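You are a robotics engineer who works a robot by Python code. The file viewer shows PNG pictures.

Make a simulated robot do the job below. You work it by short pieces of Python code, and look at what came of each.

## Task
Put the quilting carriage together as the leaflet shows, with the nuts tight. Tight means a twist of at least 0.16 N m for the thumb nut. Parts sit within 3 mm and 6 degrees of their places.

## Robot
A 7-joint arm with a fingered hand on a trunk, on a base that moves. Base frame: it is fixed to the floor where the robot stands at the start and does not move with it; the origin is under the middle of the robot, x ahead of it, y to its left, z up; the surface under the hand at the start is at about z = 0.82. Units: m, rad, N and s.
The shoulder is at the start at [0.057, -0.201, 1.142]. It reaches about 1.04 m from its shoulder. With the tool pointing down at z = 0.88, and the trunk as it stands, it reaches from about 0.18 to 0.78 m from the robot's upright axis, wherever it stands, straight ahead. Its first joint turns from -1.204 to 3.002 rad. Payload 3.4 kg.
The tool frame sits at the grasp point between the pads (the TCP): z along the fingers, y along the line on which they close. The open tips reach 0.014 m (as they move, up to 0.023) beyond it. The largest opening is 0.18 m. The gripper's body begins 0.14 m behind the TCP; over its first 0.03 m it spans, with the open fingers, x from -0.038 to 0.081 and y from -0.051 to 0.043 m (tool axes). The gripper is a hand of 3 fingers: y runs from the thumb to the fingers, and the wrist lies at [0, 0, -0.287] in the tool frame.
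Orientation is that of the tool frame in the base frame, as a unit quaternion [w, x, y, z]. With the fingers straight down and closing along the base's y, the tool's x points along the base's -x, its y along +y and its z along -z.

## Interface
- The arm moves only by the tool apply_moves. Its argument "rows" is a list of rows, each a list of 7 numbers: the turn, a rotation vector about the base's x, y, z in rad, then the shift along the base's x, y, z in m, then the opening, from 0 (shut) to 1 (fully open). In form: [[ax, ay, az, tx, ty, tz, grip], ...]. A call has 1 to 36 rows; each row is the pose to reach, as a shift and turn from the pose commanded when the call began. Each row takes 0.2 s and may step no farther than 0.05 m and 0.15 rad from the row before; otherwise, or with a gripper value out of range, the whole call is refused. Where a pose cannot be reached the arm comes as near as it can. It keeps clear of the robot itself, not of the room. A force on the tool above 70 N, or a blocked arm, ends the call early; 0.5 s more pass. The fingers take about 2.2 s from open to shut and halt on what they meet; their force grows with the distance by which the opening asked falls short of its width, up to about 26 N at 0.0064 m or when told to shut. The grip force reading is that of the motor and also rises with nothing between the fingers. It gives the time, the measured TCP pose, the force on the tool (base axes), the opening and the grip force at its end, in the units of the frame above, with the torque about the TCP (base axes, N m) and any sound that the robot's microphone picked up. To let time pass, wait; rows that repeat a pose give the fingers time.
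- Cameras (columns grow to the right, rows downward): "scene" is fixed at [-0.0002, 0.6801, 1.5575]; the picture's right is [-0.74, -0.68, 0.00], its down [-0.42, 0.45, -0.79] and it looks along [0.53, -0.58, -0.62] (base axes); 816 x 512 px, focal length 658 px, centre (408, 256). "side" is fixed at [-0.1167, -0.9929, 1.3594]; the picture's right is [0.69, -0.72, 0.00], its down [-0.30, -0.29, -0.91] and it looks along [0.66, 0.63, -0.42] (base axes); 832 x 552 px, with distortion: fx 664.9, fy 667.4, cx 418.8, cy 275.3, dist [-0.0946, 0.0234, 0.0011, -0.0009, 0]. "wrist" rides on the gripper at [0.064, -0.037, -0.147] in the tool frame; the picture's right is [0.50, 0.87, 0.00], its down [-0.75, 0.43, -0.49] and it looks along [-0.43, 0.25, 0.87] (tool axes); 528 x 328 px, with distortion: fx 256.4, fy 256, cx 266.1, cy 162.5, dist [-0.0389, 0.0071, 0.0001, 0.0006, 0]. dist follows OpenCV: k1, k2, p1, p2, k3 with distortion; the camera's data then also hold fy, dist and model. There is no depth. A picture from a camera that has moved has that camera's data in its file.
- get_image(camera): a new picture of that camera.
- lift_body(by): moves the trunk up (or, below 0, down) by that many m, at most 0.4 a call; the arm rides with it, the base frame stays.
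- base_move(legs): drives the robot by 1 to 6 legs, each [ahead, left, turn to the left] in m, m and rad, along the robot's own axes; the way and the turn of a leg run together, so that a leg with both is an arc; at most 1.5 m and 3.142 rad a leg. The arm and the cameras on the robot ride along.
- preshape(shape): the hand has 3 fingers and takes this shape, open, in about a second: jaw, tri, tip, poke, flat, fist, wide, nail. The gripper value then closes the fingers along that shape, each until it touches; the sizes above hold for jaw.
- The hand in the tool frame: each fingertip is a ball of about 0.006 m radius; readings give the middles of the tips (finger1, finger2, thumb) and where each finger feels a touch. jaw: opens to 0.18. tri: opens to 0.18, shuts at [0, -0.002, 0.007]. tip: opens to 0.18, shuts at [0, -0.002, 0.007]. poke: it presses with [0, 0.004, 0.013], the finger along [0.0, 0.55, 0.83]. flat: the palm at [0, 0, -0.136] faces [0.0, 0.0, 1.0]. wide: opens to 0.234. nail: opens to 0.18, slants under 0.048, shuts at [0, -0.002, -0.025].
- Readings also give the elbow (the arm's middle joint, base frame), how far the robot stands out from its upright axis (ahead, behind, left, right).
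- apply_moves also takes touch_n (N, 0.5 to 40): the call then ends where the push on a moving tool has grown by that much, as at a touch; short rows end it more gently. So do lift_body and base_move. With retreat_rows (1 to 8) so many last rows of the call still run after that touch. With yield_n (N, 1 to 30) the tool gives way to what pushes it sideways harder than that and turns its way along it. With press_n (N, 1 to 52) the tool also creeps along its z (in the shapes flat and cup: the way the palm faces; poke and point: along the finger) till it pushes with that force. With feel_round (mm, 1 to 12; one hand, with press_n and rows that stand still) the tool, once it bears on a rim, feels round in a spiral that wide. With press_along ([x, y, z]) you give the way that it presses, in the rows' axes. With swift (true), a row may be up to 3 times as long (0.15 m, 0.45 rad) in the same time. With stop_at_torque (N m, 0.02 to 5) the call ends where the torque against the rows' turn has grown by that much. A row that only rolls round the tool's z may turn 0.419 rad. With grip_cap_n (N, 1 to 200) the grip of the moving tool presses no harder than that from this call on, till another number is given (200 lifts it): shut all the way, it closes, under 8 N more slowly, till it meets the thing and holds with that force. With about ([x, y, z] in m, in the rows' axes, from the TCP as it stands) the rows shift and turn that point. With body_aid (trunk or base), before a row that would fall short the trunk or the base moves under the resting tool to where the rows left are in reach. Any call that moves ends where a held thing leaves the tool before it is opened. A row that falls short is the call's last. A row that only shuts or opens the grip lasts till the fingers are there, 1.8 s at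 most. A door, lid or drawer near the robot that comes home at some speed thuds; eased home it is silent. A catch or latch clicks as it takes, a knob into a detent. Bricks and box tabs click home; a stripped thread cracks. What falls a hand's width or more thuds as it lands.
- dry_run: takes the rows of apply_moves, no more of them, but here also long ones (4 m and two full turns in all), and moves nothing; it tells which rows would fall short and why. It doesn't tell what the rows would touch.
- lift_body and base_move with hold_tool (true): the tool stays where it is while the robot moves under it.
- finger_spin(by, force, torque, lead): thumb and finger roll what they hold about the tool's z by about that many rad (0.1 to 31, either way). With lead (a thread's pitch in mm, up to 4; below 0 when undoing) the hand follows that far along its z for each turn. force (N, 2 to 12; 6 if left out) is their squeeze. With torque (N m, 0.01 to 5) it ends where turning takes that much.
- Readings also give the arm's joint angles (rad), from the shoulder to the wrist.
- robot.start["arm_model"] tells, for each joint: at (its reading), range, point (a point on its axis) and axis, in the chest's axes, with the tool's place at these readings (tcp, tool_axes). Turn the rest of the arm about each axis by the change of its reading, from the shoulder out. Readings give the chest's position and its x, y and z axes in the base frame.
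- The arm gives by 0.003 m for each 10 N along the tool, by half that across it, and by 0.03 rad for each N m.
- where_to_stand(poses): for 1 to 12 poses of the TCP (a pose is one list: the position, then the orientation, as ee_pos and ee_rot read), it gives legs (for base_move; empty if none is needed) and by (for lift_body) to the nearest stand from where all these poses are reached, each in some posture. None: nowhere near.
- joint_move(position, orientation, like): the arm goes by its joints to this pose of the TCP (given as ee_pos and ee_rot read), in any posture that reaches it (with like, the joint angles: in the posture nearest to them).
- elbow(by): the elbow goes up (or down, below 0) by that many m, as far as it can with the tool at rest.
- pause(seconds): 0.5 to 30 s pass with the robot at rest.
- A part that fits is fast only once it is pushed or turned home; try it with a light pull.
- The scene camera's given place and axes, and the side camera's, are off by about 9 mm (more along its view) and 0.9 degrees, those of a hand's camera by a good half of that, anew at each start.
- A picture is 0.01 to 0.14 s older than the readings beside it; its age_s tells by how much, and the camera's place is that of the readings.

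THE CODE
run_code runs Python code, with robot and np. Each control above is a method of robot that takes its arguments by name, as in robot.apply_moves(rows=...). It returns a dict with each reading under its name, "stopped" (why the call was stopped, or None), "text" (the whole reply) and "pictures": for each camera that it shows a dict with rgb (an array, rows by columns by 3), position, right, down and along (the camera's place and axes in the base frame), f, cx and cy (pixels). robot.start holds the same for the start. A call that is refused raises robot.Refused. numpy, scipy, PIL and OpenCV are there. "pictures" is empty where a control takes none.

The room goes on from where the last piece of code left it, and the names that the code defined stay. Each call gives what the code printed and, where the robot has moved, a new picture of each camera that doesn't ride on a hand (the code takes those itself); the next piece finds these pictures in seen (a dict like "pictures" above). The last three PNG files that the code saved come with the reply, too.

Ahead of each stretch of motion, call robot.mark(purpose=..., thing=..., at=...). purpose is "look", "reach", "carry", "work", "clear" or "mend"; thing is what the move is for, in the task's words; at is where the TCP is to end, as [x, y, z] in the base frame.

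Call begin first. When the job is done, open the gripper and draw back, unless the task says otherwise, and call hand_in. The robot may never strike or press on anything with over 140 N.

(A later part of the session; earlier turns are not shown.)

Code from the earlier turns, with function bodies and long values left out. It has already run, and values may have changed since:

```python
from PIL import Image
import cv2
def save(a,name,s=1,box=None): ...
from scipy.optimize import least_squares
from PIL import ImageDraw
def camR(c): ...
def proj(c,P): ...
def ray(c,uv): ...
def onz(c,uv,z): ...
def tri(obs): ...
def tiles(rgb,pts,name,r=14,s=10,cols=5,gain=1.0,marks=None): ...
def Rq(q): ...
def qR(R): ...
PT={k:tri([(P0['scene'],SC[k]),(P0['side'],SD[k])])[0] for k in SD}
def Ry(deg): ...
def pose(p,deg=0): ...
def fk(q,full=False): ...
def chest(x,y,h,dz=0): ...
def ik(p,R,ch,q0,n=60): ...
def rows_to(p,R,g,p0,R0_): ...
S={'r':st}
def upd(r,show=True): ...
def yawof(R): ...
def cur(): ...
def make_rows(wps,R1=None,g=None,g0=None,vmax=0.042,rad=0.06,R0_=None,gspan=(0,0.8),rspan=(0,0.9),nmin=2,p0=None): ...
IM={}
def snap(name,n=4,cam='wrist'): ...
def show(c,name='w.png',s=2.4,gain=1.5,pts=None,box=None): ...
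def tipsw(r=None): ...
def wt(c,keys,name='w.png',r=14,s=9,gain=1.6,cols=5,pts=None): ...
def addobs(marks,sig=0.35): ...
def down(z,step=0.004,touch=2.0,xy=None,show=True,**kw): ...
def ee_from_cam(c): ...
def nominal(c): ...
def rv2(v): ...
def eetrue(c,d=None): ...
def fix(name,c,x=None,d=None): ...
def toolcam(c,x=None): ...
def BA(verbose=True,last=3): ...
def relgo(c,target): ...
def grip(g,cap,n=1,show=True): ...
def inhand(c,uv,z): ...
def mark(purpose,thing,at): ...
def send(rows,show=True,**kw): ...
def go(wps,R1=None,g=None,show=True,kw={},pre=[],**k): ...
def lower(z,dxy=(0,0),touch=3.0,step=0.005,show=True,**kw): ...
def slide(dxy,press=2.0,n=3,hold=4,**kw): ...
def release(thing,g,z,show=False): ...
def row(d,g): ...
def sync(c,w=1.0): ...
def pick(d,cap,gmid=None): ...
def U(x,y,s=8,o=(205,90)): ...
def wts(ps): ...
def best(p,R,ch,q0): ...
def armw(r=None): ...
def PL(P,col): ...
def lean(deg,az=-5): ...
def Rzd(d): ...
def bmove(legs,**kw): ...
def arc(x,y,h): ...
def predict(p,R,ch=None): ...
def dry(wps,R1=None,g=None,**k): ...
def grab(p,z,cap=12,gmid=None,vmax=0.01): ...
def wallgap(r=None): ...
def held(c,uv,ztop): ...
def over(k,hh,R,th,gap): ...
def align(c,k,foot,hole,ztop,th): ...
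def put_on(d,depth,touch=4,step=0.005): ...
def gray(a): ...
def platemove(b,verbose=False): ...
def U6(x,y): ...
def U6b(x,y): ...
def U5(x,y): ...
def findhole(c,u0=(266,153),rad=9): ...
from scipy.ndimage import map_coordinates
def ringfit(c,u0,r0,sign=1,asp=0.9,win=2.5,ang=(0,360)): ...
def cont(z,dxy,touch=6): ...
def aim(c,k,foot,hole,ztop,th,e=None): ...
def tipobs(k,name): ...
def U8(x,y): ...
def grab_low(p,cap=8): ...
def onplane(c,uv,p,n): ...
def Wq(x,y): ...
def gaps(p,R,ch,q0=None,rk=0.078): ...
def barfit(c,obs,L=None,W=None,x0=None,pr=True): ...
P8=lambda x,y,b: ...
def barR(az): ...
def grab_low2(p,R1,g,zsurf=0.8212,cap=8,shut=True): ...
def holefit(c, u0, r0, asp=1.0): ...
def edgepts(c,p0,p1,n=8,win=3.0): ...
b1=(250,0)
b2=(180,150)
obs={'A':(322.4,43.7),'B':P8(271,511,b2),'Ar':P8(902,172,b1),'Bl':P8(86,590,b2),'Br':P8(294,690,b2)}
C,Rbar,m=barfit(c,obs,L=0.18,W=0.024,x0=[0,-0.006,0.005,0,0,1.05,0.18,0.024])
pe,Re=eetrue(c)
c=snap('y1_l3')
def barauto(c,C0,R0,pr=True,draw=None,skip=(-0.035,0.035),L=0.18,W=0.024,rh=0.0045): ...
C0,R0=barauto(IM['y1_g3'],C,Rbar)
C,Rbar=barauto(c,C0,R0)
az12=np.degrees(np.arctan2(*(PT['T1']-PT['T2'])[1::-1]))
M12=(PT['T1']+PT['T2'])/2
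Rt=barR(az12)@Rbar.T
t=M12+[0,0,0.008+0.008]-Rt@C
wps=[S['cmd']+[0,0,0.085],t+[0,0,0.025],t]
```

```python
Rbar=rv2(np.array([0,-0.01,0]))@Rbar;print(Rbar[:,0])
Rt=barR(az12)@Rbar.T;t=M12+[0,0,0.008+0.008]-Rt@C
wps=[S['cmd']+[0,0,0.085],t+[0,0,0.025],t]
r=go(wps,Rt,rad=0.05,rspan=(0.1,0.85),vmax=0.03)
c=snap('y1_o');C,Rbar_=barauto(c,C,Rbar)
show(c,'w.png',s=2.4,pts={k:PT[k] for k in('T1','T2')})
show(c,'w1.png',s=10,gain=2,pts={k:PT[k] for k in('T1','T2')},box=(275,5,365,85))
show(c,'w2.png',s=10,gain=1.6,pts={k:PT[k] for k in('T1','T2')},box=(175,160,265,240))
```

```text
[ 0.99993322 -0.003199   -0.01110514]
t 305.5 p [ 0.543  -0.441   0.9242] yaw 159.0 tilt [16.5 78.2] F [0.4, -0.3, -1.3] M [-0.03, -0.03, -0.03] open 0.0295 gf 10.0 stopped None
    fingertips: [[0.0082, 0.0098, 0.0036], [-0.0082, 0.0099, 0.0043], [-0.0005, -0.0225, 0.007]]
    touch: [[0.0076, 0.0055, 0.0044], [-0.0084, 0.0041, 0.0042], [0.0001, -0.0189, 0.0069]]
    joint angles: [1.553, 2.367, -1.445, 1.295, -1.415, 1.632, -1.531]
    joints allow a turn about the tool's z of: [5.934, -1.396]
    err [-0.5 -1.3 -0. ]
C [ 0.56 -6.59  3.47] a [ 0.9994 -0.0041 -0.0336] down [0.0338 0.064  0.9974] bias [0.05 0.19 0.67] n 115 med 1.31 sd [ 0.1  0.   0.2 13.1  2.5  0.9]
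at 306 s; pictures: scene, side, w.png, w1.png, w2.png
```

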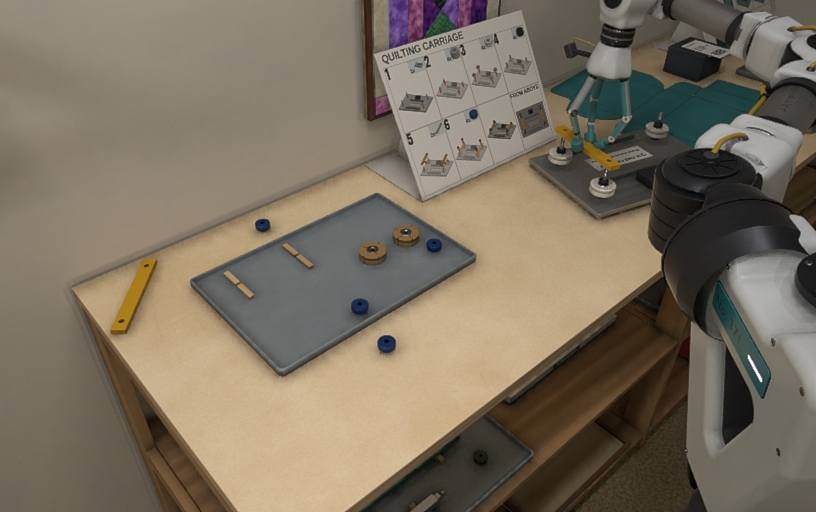

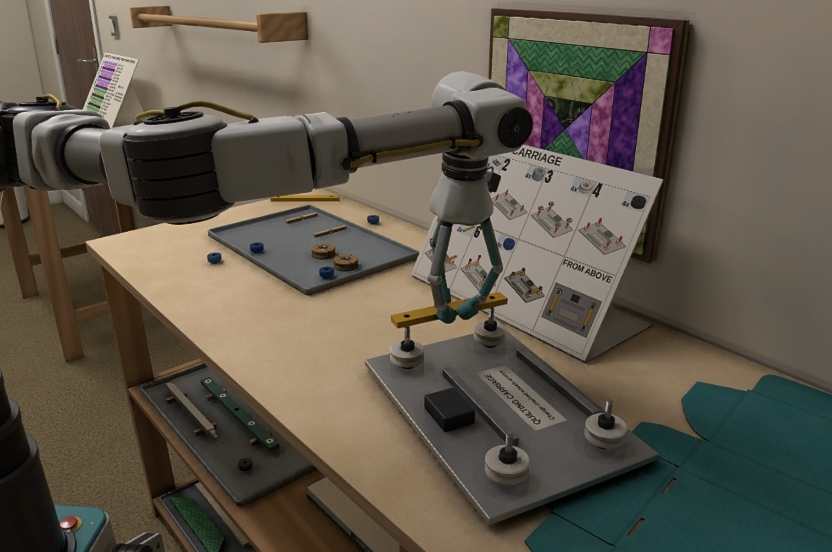

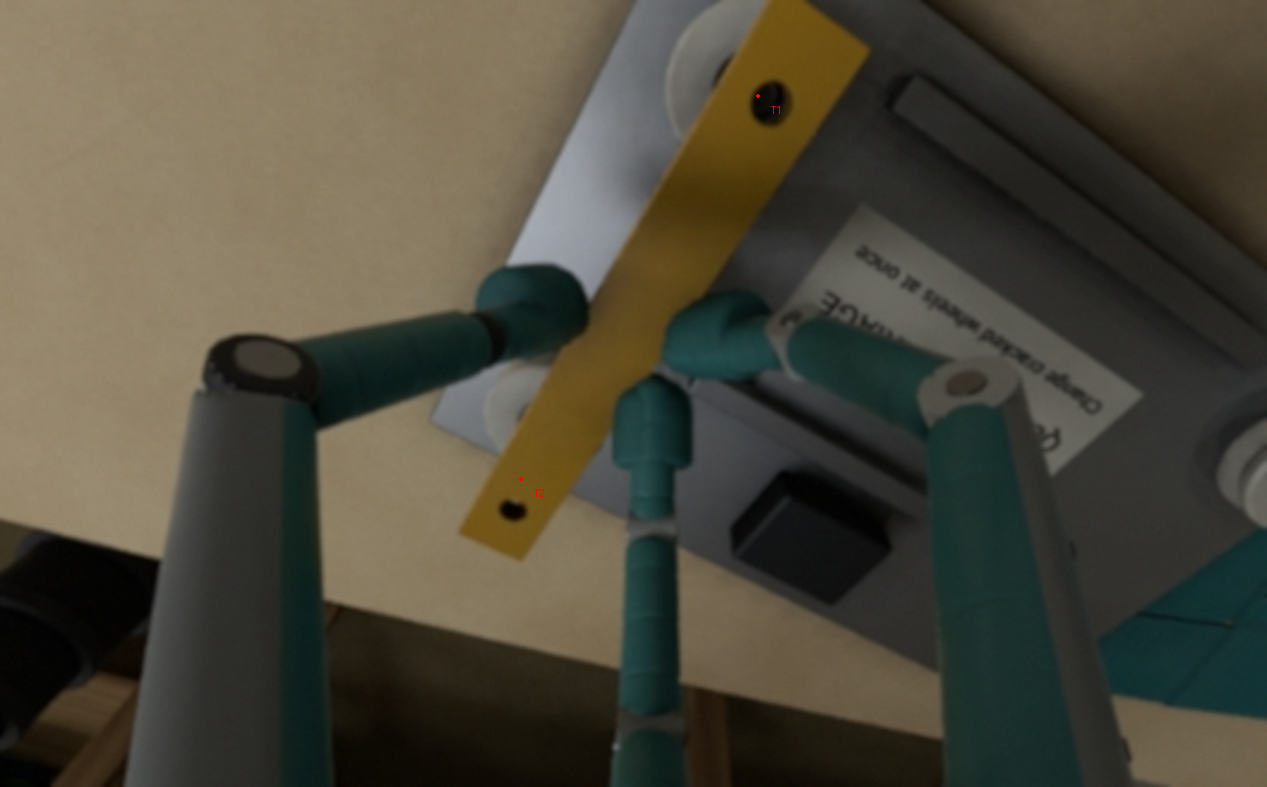

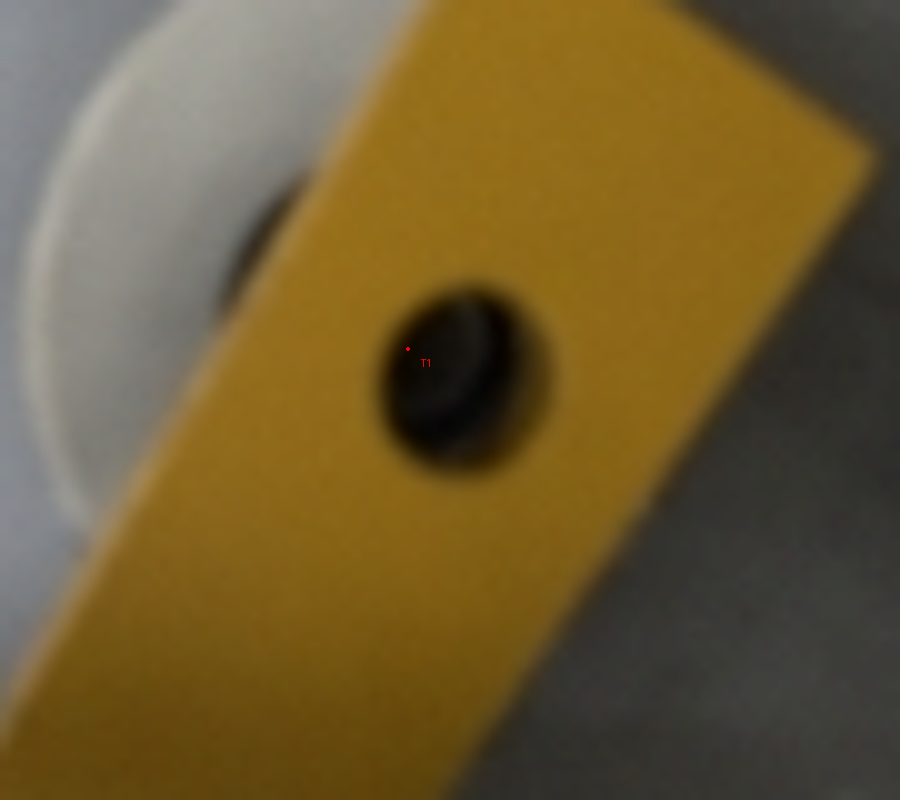

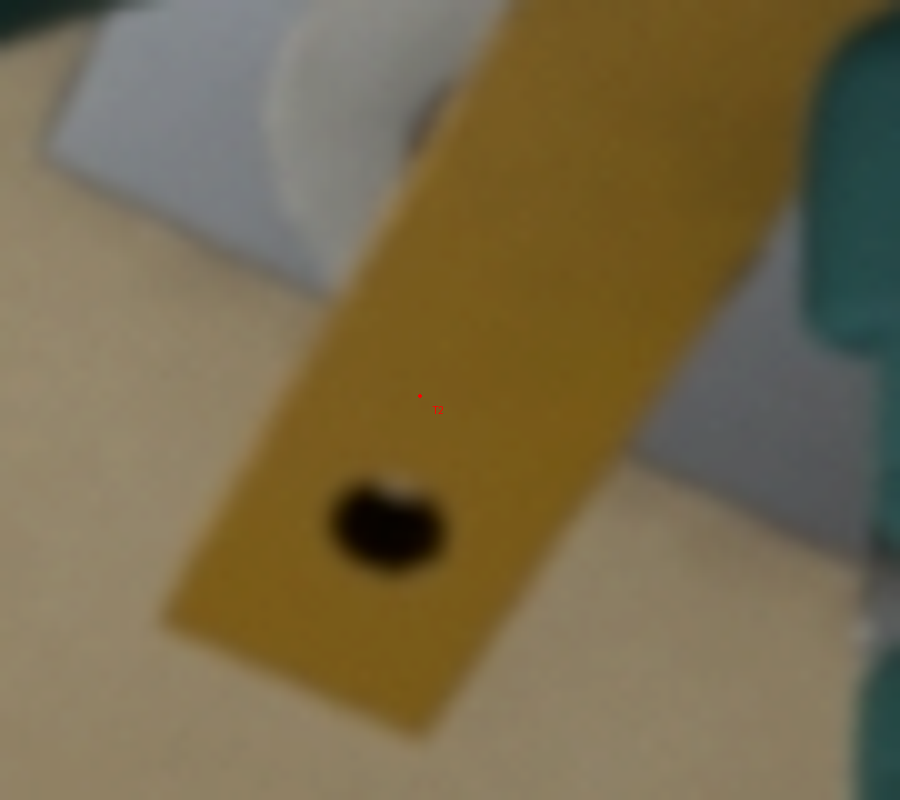

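```python
def circ_edge(c,P,r,ang,win=2.5,chan=None,sign=0):
    """edge points near the projected horizontal circle; returned on the circle's plane"""
    cf=fix('wrist',c);g=cv2.GaussianBlur(cv2.cvtColor(c['rgb'],cv2.COLOR_RGB2GRAY).astype(np.float32),(0,0),0.5) if chan is None else chan
    th=np.radians(ang);D=np.c_[np.cos(th),np.sin(th),0*th];U=proj(cf,P+r*D);N=proj(cf,P+(r+1e-4)*D)-U;N/=np.linalg.norm(N,axis=1)[:,None]
    s=np.arange(-win,win,0.05);v=map_coordinates(g,[U[:,1,None]+N[:,1,None]*s-0.5,U[:,0,None]+N[:,0,None]*s-0.5],order=3,mode='nearest');gr=np.gradient(v,axis=1)/0.05;gr=np.abs(gr) if sign==0 else sign*gr
    j=gr.argmax(1);E=U+N*s[j][:,None];Q=onz(cf,E,P[2]);return np.linalg.norm(Q-P,axis=1),gr.max(1)
def overlay(c,name,box,s,gain,circles,cam='wrist',pts=[]):
    cf=fix(cam,c);a=np.clip(c['rgb'].astype(float)*gain,0,255).astype(np.uint8);im=Image.fromarray(a).crop(box);im=im.resize((int(im.width*s),int(im.height*s)),Image.BICUBIC);d=ImageDraw.Draw(im)
    th=np.radians(np.arange(0,360,10))
    for P,r,col in circles:
        for u in (proj(cf,np.array(P)+r*np.c_[np.cos(th),np.sin(th),0*th])-box[:2])*s: d.ellipse([u[0]-1,u[1]-1,u[0]+1,u[1]+1],fill=col)
    for P,col in pts:
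        u=(proj(cf,P)[0]-box[:2])*s;d.ellipse([u[0]-2,u[1]-2,u[0]+2,u[1]+2],fill=col)
    im.save(name)
Z=lambda k,z:np.array([PT[k][0],PT[k][1],z])
print(circ_edge(IM['k4_done'],Z('T1',0.869),0.022,np.arange(0,360,20),win=4)[0].round(4))
pe,Re=eetrue(c);hA=pe+Re@(C+0.07*Rbar_[:,0]);hB=pe+Re@(C-0.07*Rbar_[:,0]);print('A-T1',((hA-PT['T1'])*1000).round(1),'B-T2',((hB-PT['T2'])*1000).round(1),'down',Re@Rbar_[:,2])
cir=[(PT[k],0.0037,(255,0,0)) for k in('T1','T2')]+[(Z(k,0.869),0.022,(0,255,0)) for k in('T1','T2')]+[(Z(k,0.8775),0.01,(0,255,255)) for k in('T1','T2')]+[(hA,0.0045,(255,255,255)),(hB,0.0045,(255,255,255))]
overlay(c,'w1.png',(270,0,365,85),10,2.8,cir);overlay(c,'w2.png',(175,145,265,240),10,1.8,cir)
cs=snap('side_y1',n=5,cam='side');overlay(cs,'s1.png',(380,280,520,370),8,1.3,cir,cam='side')
```

```text
[0.0239 0.0239 0.024  0.0203 0.0246 0.0251 0.0233 0.0226 0.0253 0.0252 0.0252 0.0243 0.0238 0.0252 0.0252 0.0249 0.0237 0.0247]
A-T1 [-0.8 -0.9 18.9] B-T2 [-0.2 -1.2 16.1] down [ 0.02534097  0.00600105 -0.99966085]
at 306 s; pictures: w1.png, w2.png, s1.png
```

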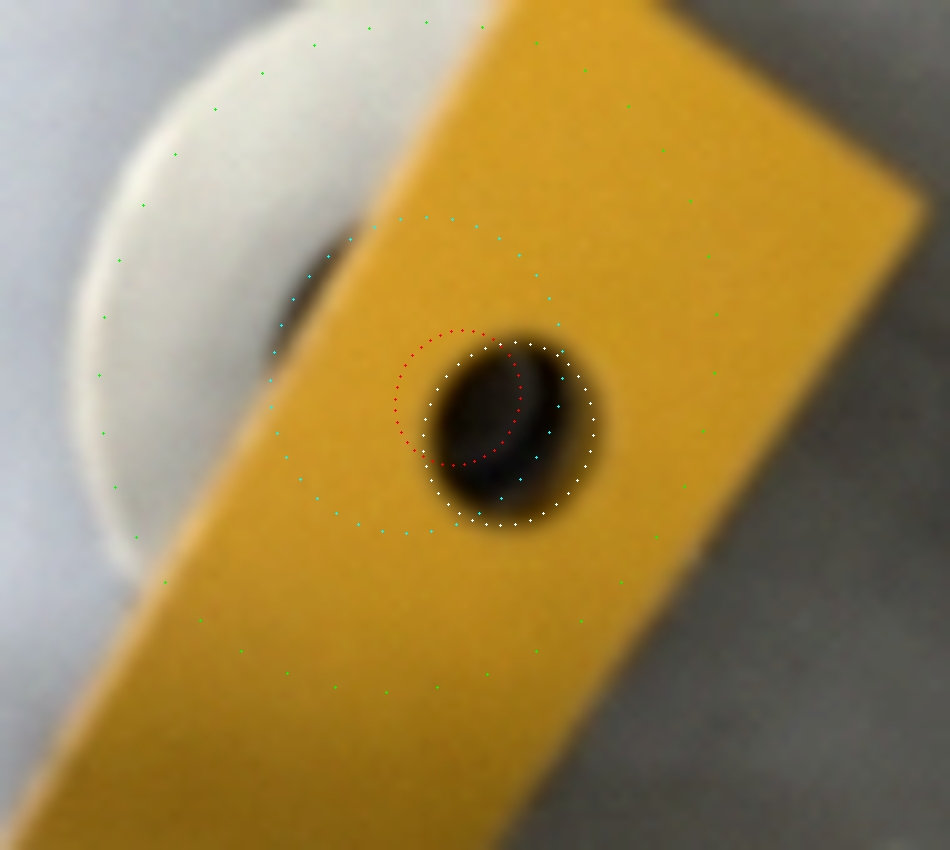

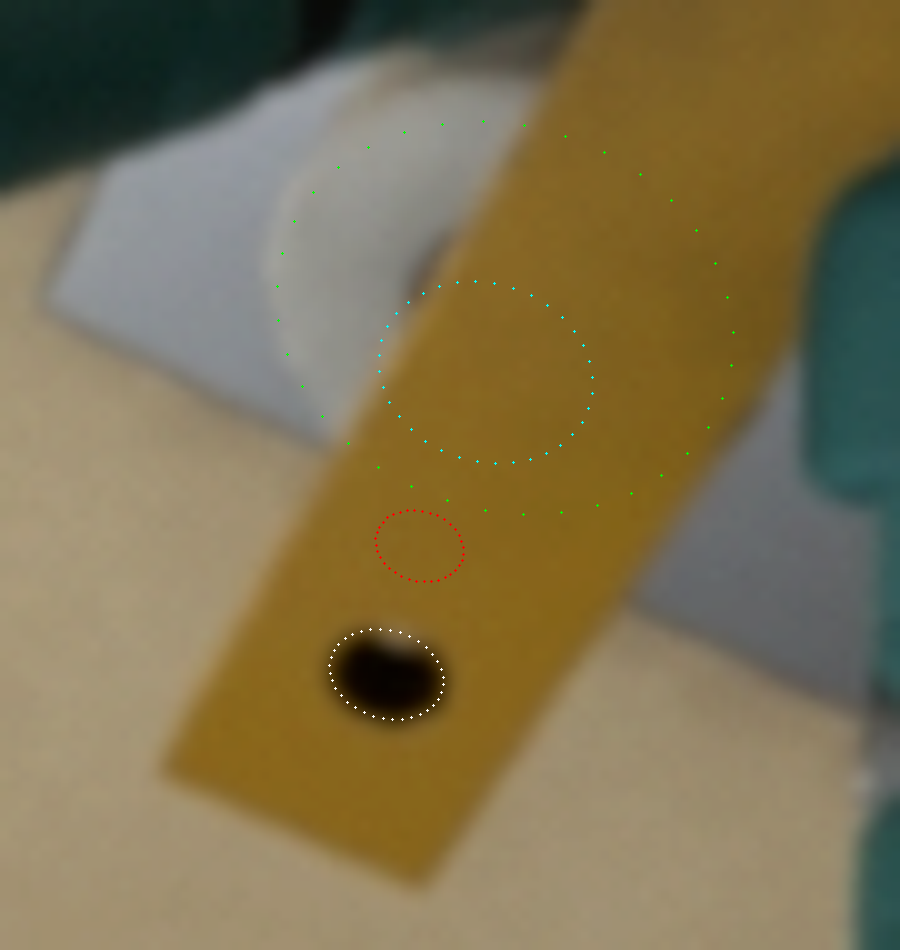

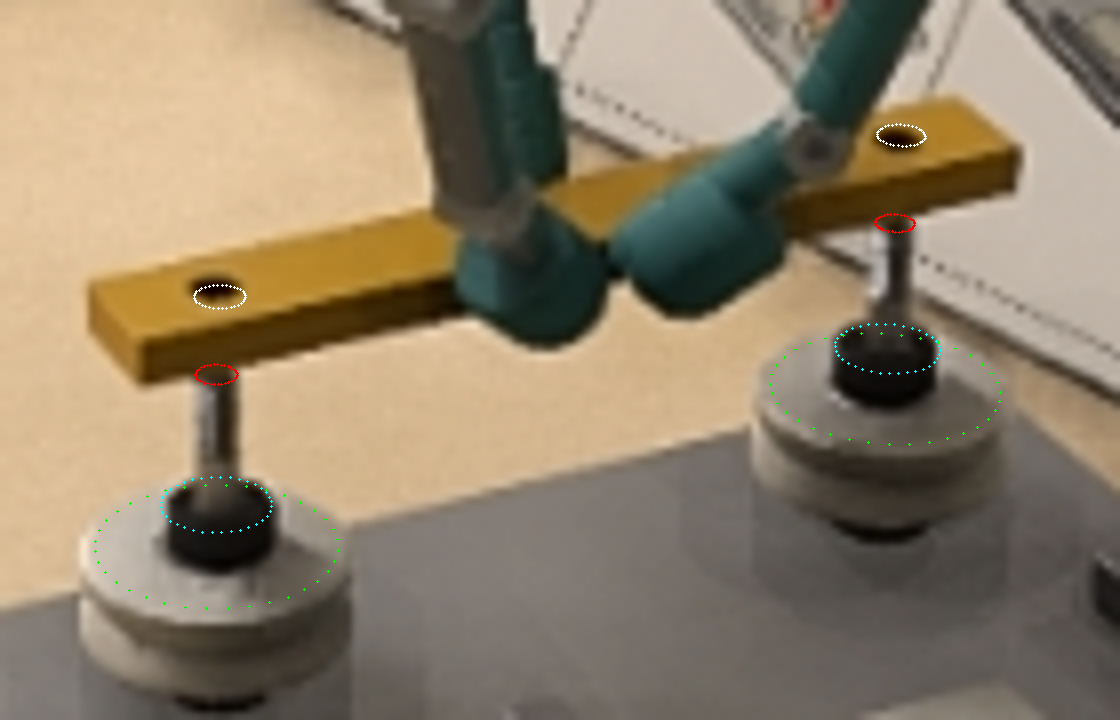

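```python
print((eetrue(c)[0]-S['cmd'])*1000)
dxy=np.array([0.0009,0.0002])
r=send([row([dxy[0],dxy[1],-z],S['g']) for z in(0.003,0.006,0.008,0.0085)],touch_n=2.5)
def barlook(name,kA,kB):
    global C,Rbar_
    c=snap(name);C,Rbar_=barauto(c,C,Rbar_)
    pe,Re=eetrue(c);hA=pe+Re@(C+0.07*Rbar_[:,0]);hB=pe+Re@(C-0.07*Rbar_[:,0]);print('A',((hA-PT[kA])*1000).round(1),'B',((hB-PT[kB])*1000).round(1),'down',(Re@Rbar_[:,2]).round(3),'ee-cmd',((pe-S['cmd'])*1000).round(1))
    cir=[(PT[k],0.0039,(255,0,0)) for k in(kA,kB)]+[(Z(k,0.869),0.0243,(0,255,0)) for k in(kA,kB)]+[(hA,0.0045,(255,255,255)),(hB,0.0045,(255,255,255))]
    cf=fix('wrist',c)
    for nm,h,gn in(('w1.png',hA,3.0),('w2.png',hB,1.8)):
        u=proj(cf,h)[0];x0=int(u[0])-45;y0=max(0,int(u[1])-(40 if nm=='w1.png' else 55));overlay(c,nm,(x0,y0,x0+80,y0+75),10,gn,cir);print(nm,x0,y0)
    cs=snap('side_'+name,n=5,cam='side');u=proj(fix('side',cs),(hA+hB)/2)[0];x0=int(u[0])-75;y0=int(u[1])-35;overlay(cs,'s1.png',(x0,y0,x0+150,y0+90),8,1.3,cir[:2],cam='side',pts=[(hA,(255,255,255)),(hB,(255,255,255))])
    return c,hA,hB
c,hA,hB=barlook('y1_o2','T1','T2')
```

```text
[-0.41426359 -1.41238449  0.30558055]
t 306.6 p [ 0.5435 -0.4406  0.9157] yaw 158.9 tilt [16.6 78.2] F [0.1, -0.5, -1.2] M [-0.01, -0.01, 0.01] open 0.0295 gf 10.4 stopped None
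    fingertips: [[0.0082, 0.0098, 0.0036], [-0.0082, 0.0099, 0.0043], [-0.0005, -0.0225, 0.007]]
    touch: [[0.0073, 0.0045, 0.0043], [-0.0081, 0.0042, 0.0035], [-0.0008, -0.019, 0.0061]]
    joint angles: [1.564, 2.365, -1.466, 1.295, -1.419, 1.616, -1.531]
    joints allow a turn about the tool's z of: [5.934, -1.396]
    err [-0.9 -1.1 -0. ]
C [ 0.6  -6.56  3.45] a [ 0.9995 -0.0041 -0.032 ] down [0.0321 0.0454 0.9985] bias [0.02 0.33 0.79] n 115 med 1.25 sd [ 0.1  0.   0.2 12.5  2.5  1. ]
A [-0.2 -0.8 10.4] B [ 0.4 -1.1  7.9] down [ 0.03   0.024 -0.999] ee-cmd [-0.7 -1.5  0.4]
w1.png 275 3
w2.png 168 157
at 307 s; pictures: scene, side, w1.png, w2.png, s1.png
```

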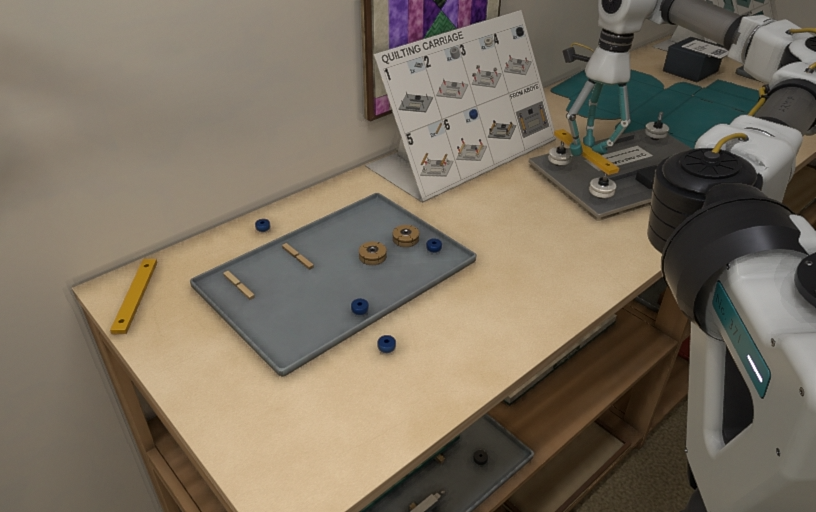

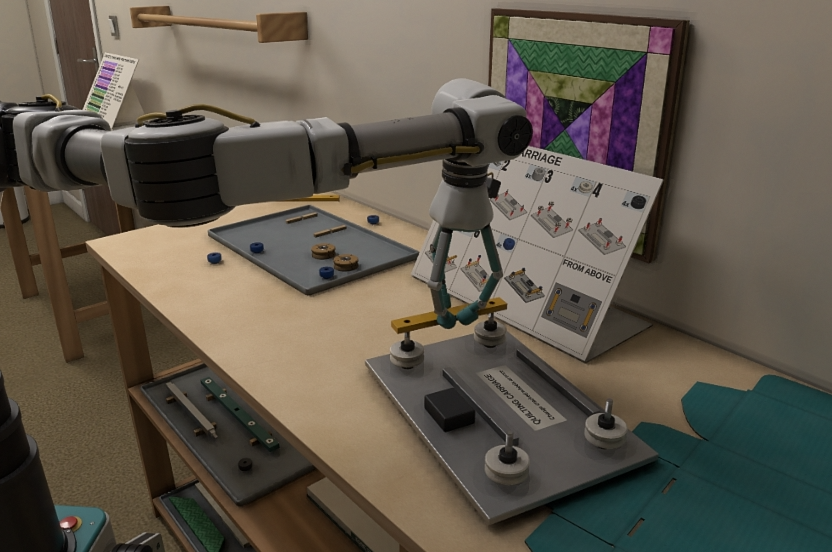

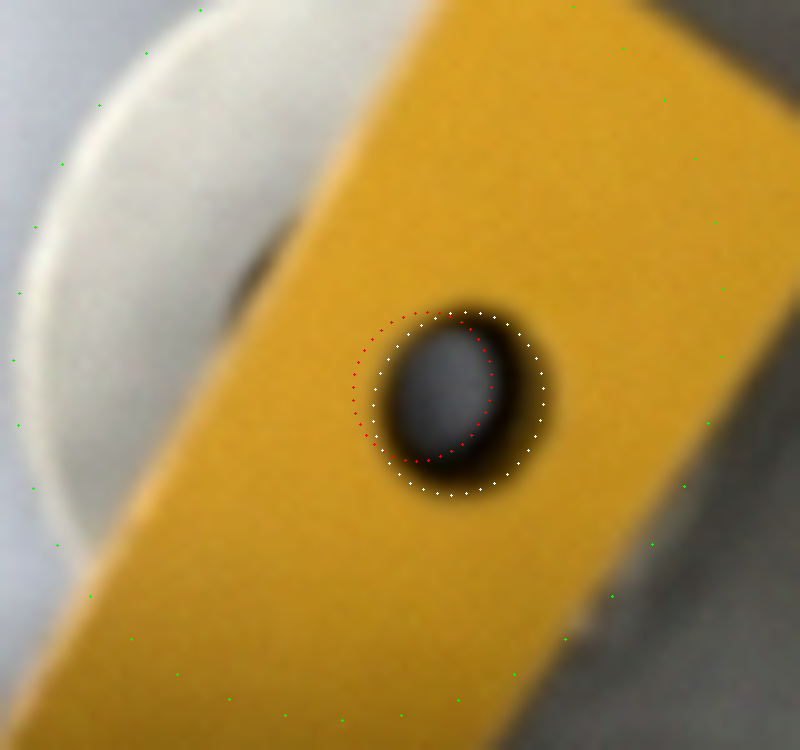

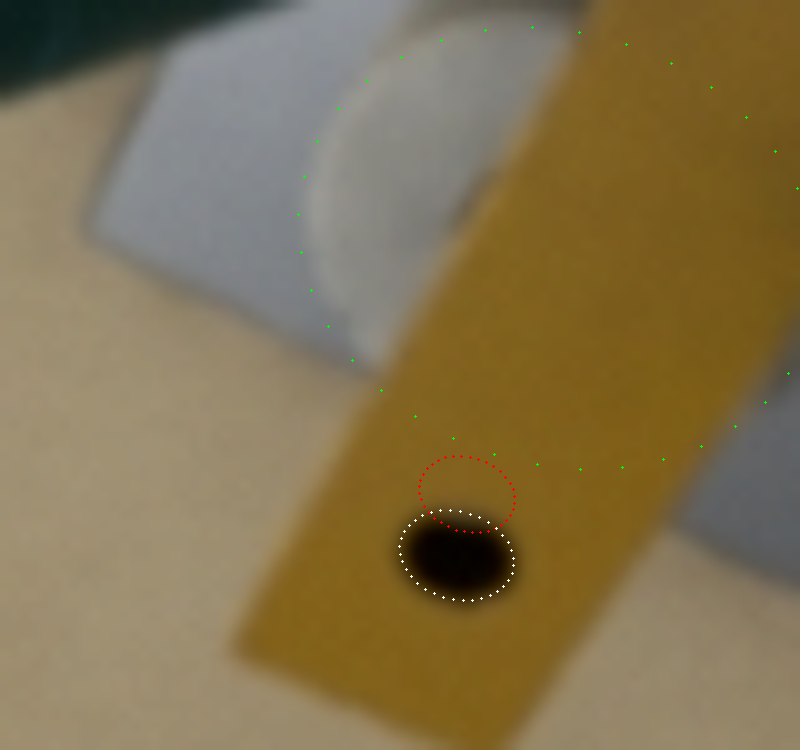

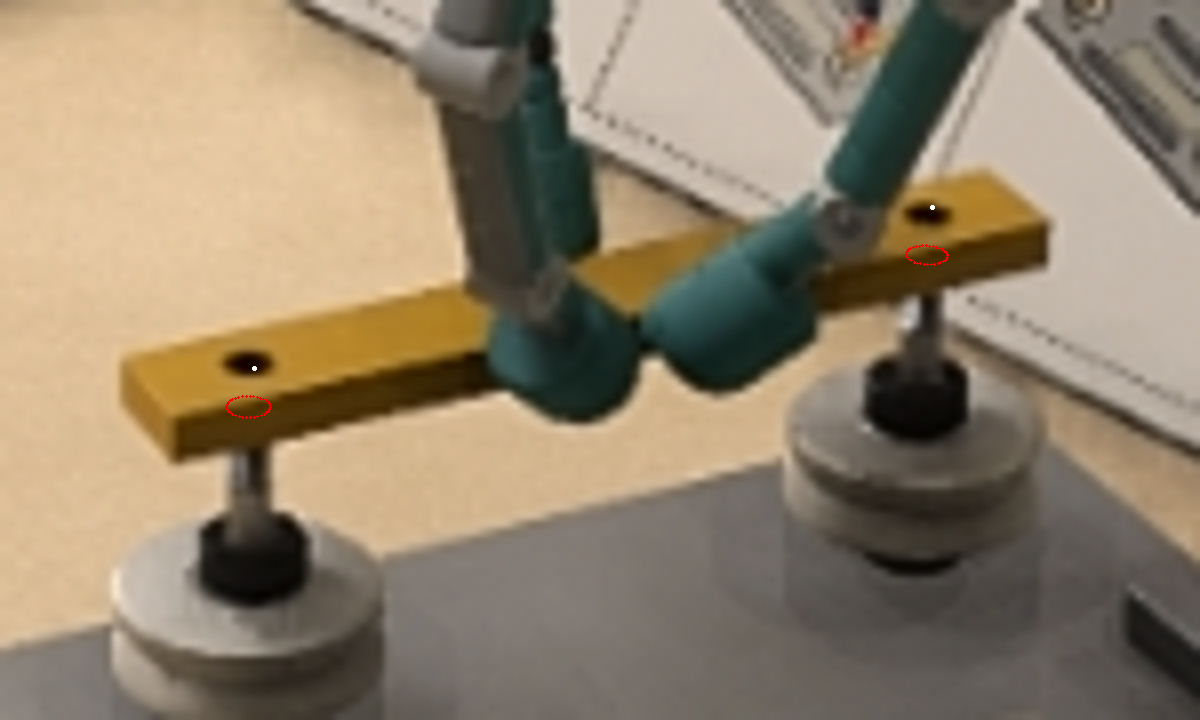

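```python
dxy=np.array([0.0006,0.0006])
zs=[0,0.001,0.0025,0.004,0.007,0.011,0.015,0.019,0.023,0.026,0.028,0.030,0.032]
r=send([row([dxy[0],dxy[1],-z],S['g']) for z in zs],touch_n=3.0)
c,hA,hB=barlook('y1_o3','T1','T2')
```

```text
t 309.1 p [ 0.5444 -0.4402  0.8956] yaw 158.9 tilt [16.6 78.2] F [0.3, -0.4, -0.2] M [0.02, 0.02, -0.04] open 0.0304 gf 10.1 stopped stopped in row 10: the force on the tool changed by as much as was asked; the commanded pose now lies on the row's line, as far along as the tool got
    fingertips: [[0.0082, 0.0098, 0.0036], [-0.0067, 0.0099, 0.0037], [0.0001, -0.0219, 0.0062]]
    touch: [[0.0085, 0.005, 0.0037], [-0.0069, 0.0057, 0.004], [-0.0003, -0.017, 0.0064]]
    joint angles: [1.581, 2.363, -1.515, 1.302, -1.422, 1.578, -1.529]
    joints allow a turn about the tool's z of: [5.934, -1.396]
    stopped in row 10: the force on the tool changed by as much as was asked; the commanded pose now lies on the row's line, as far along as the tool got
    err [-0.6 -1.3  0. ]
C [ 0.66 -6.28  3.04] a [ 0.9999 -0.0029  0.0134] down [-0.013   0.1073  0.9941] bias [-0.06 -0.34 -0.05] n 102 med 1.1 sd [ 0.   0.   0.2 15.2  2.4  0.6]
A [  0.3  -0.6 -12.6] B [ 0.8 -1.1 -8.8] down [-0.034 -0.018 -0.999] ee-cmd [-0.8 -1.7  0.3]
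w1.png 275 3
w2.png 168 160
at 309 s; pictures: scene, side, w1.png, w2.png, s1.png
```

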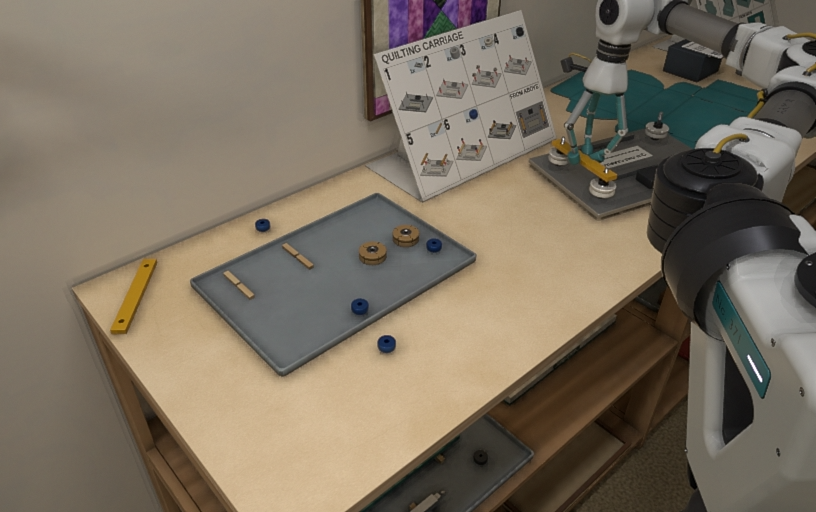

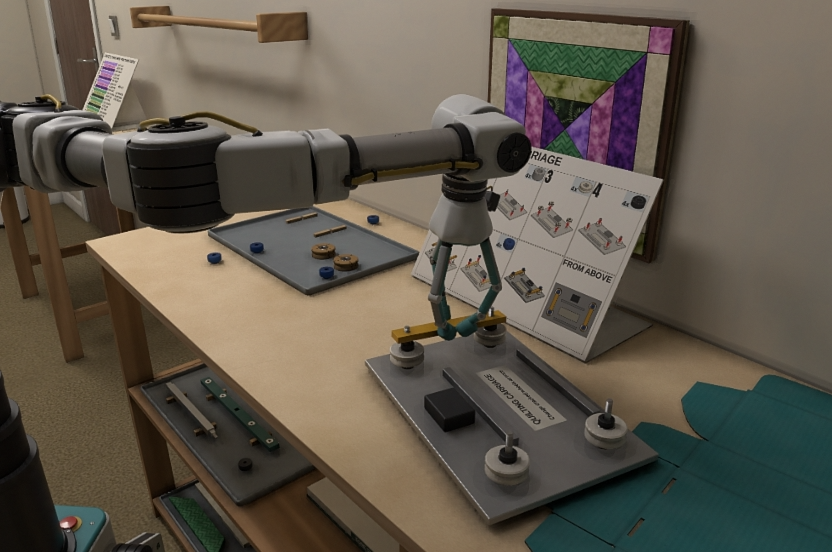

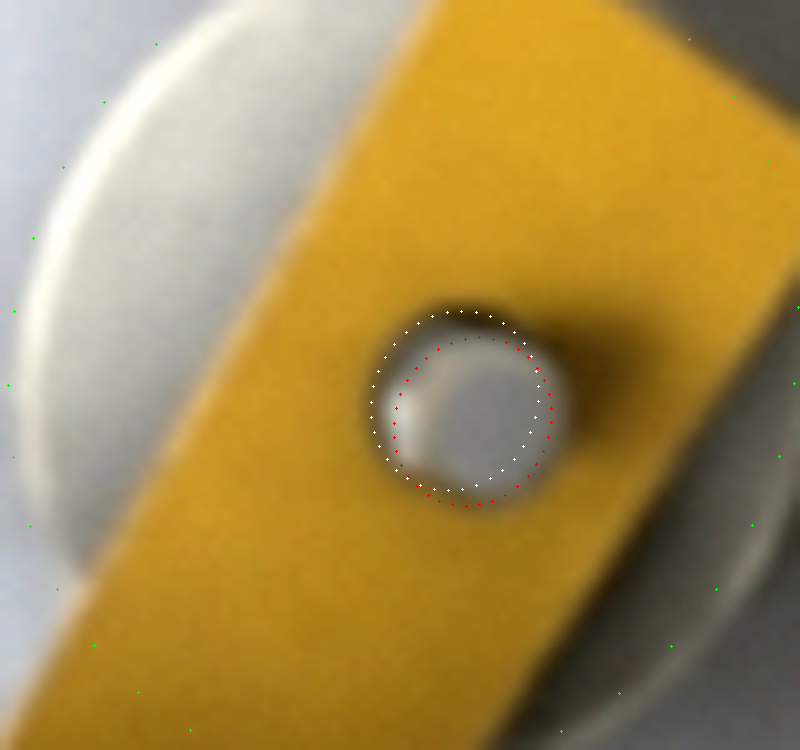

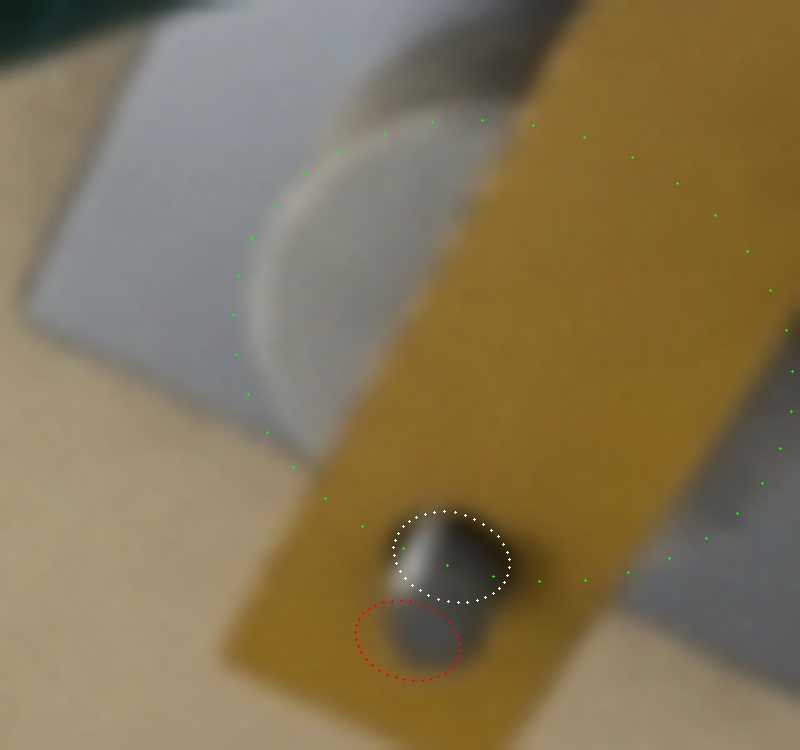

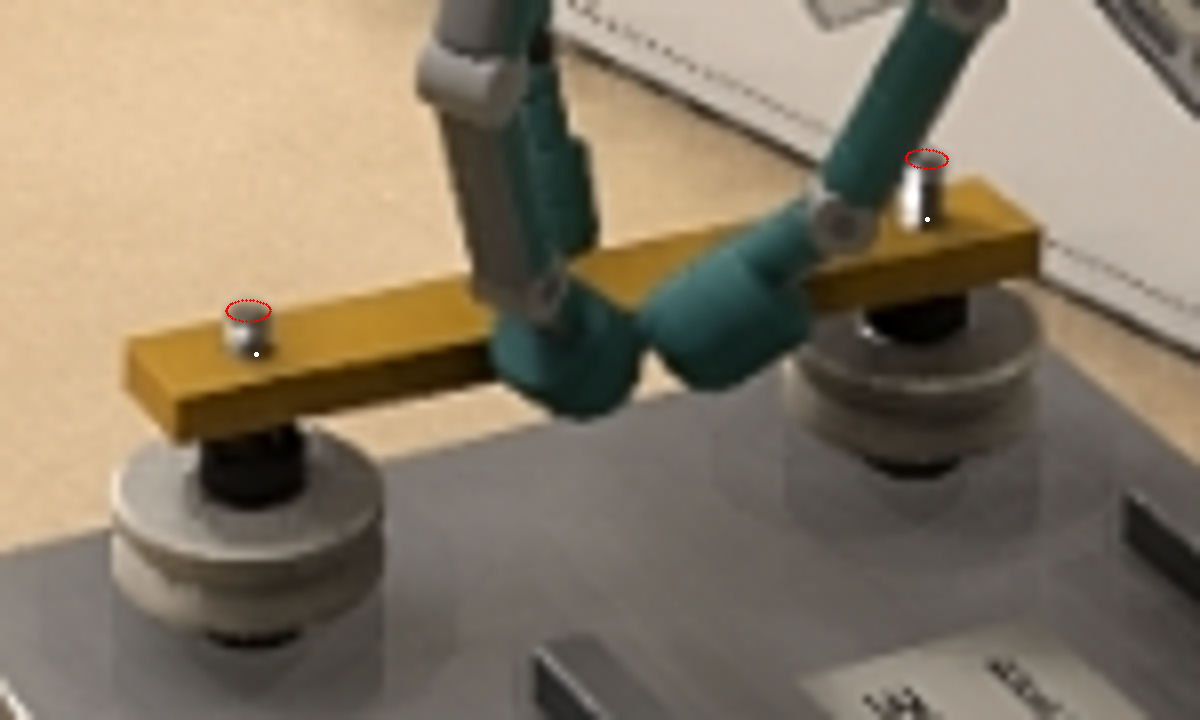

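```python
n12=np.array([0.357,0.934]);th=0.007;dxy=-n12*0.07*th
zs=[0,0.001,0.003,0.005,0.007,0.009,0.011,0.013]
r=send([[0,0,th,float(dxy[0]),float(dxy[1]),-z,S['g']] for z in zs],touch_n=4.5);S['Rc']=rv2(np.array([0,0,th]))@S['Rc']
c,hA,hB=barlook('y1_o4','T1','T2')
```

```text
t 311.2 p [ 0.5439 -0.4404  0.8901] yaw 159.0 tilt [18.9 79.9] F [0.0, 0.2, 1.2] M [-0.01, -0.03, 0.01] open 0.0304 gf 10.0 stopped stopped in row 8: the force on the tool changed by as much as was asked; the commanded pose now lies on the row's line, as far along as the tool got
    fingertips: [[0.0069, 0.0096, 0.0048], [-0.0067, 0.0099, 0.0037], [0.0001, -0.0219, 0.0062]]
    touch: [[0.0069, 0.0062, 0.0034], [-0.0071, 0.006, 0.0039], [0.0001, -0.0182, 0.0055]]
    joint angles: [1.587, 2.363, -1.531, 1.302, -1.421, 1.566, -1.532]
    joints allow a turn about the tool's z of: [5.934, -1.396]
    stopped in row 8: the force on the tool changed by as much as was asked; the commanded pose now lies on the row's line, as far along as the tool got
    err [-0.9 -1.   0. ]
C [ 0.64 -6.26  2.82] a [ 0.9997 -0.0044 -0.0237] down [0.024  0.0981 0.9949] bias [-0.04 -0.15 -0.03] n 98 med 1.1 sd [ 0.   0.   0.2 14.7  2.6  0.9]
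A [ -0.   -0.6 -15.8] B [  0.5  -1.  -17.4] down [ 0.005 -0.022 -1.   ] ee-cmd [-1.  -1.2 -0.3]
w1.png 276 3
w2.png 168 158
at 311 s; pictures: scene, side, w1.png, w2.png, s1.png
```

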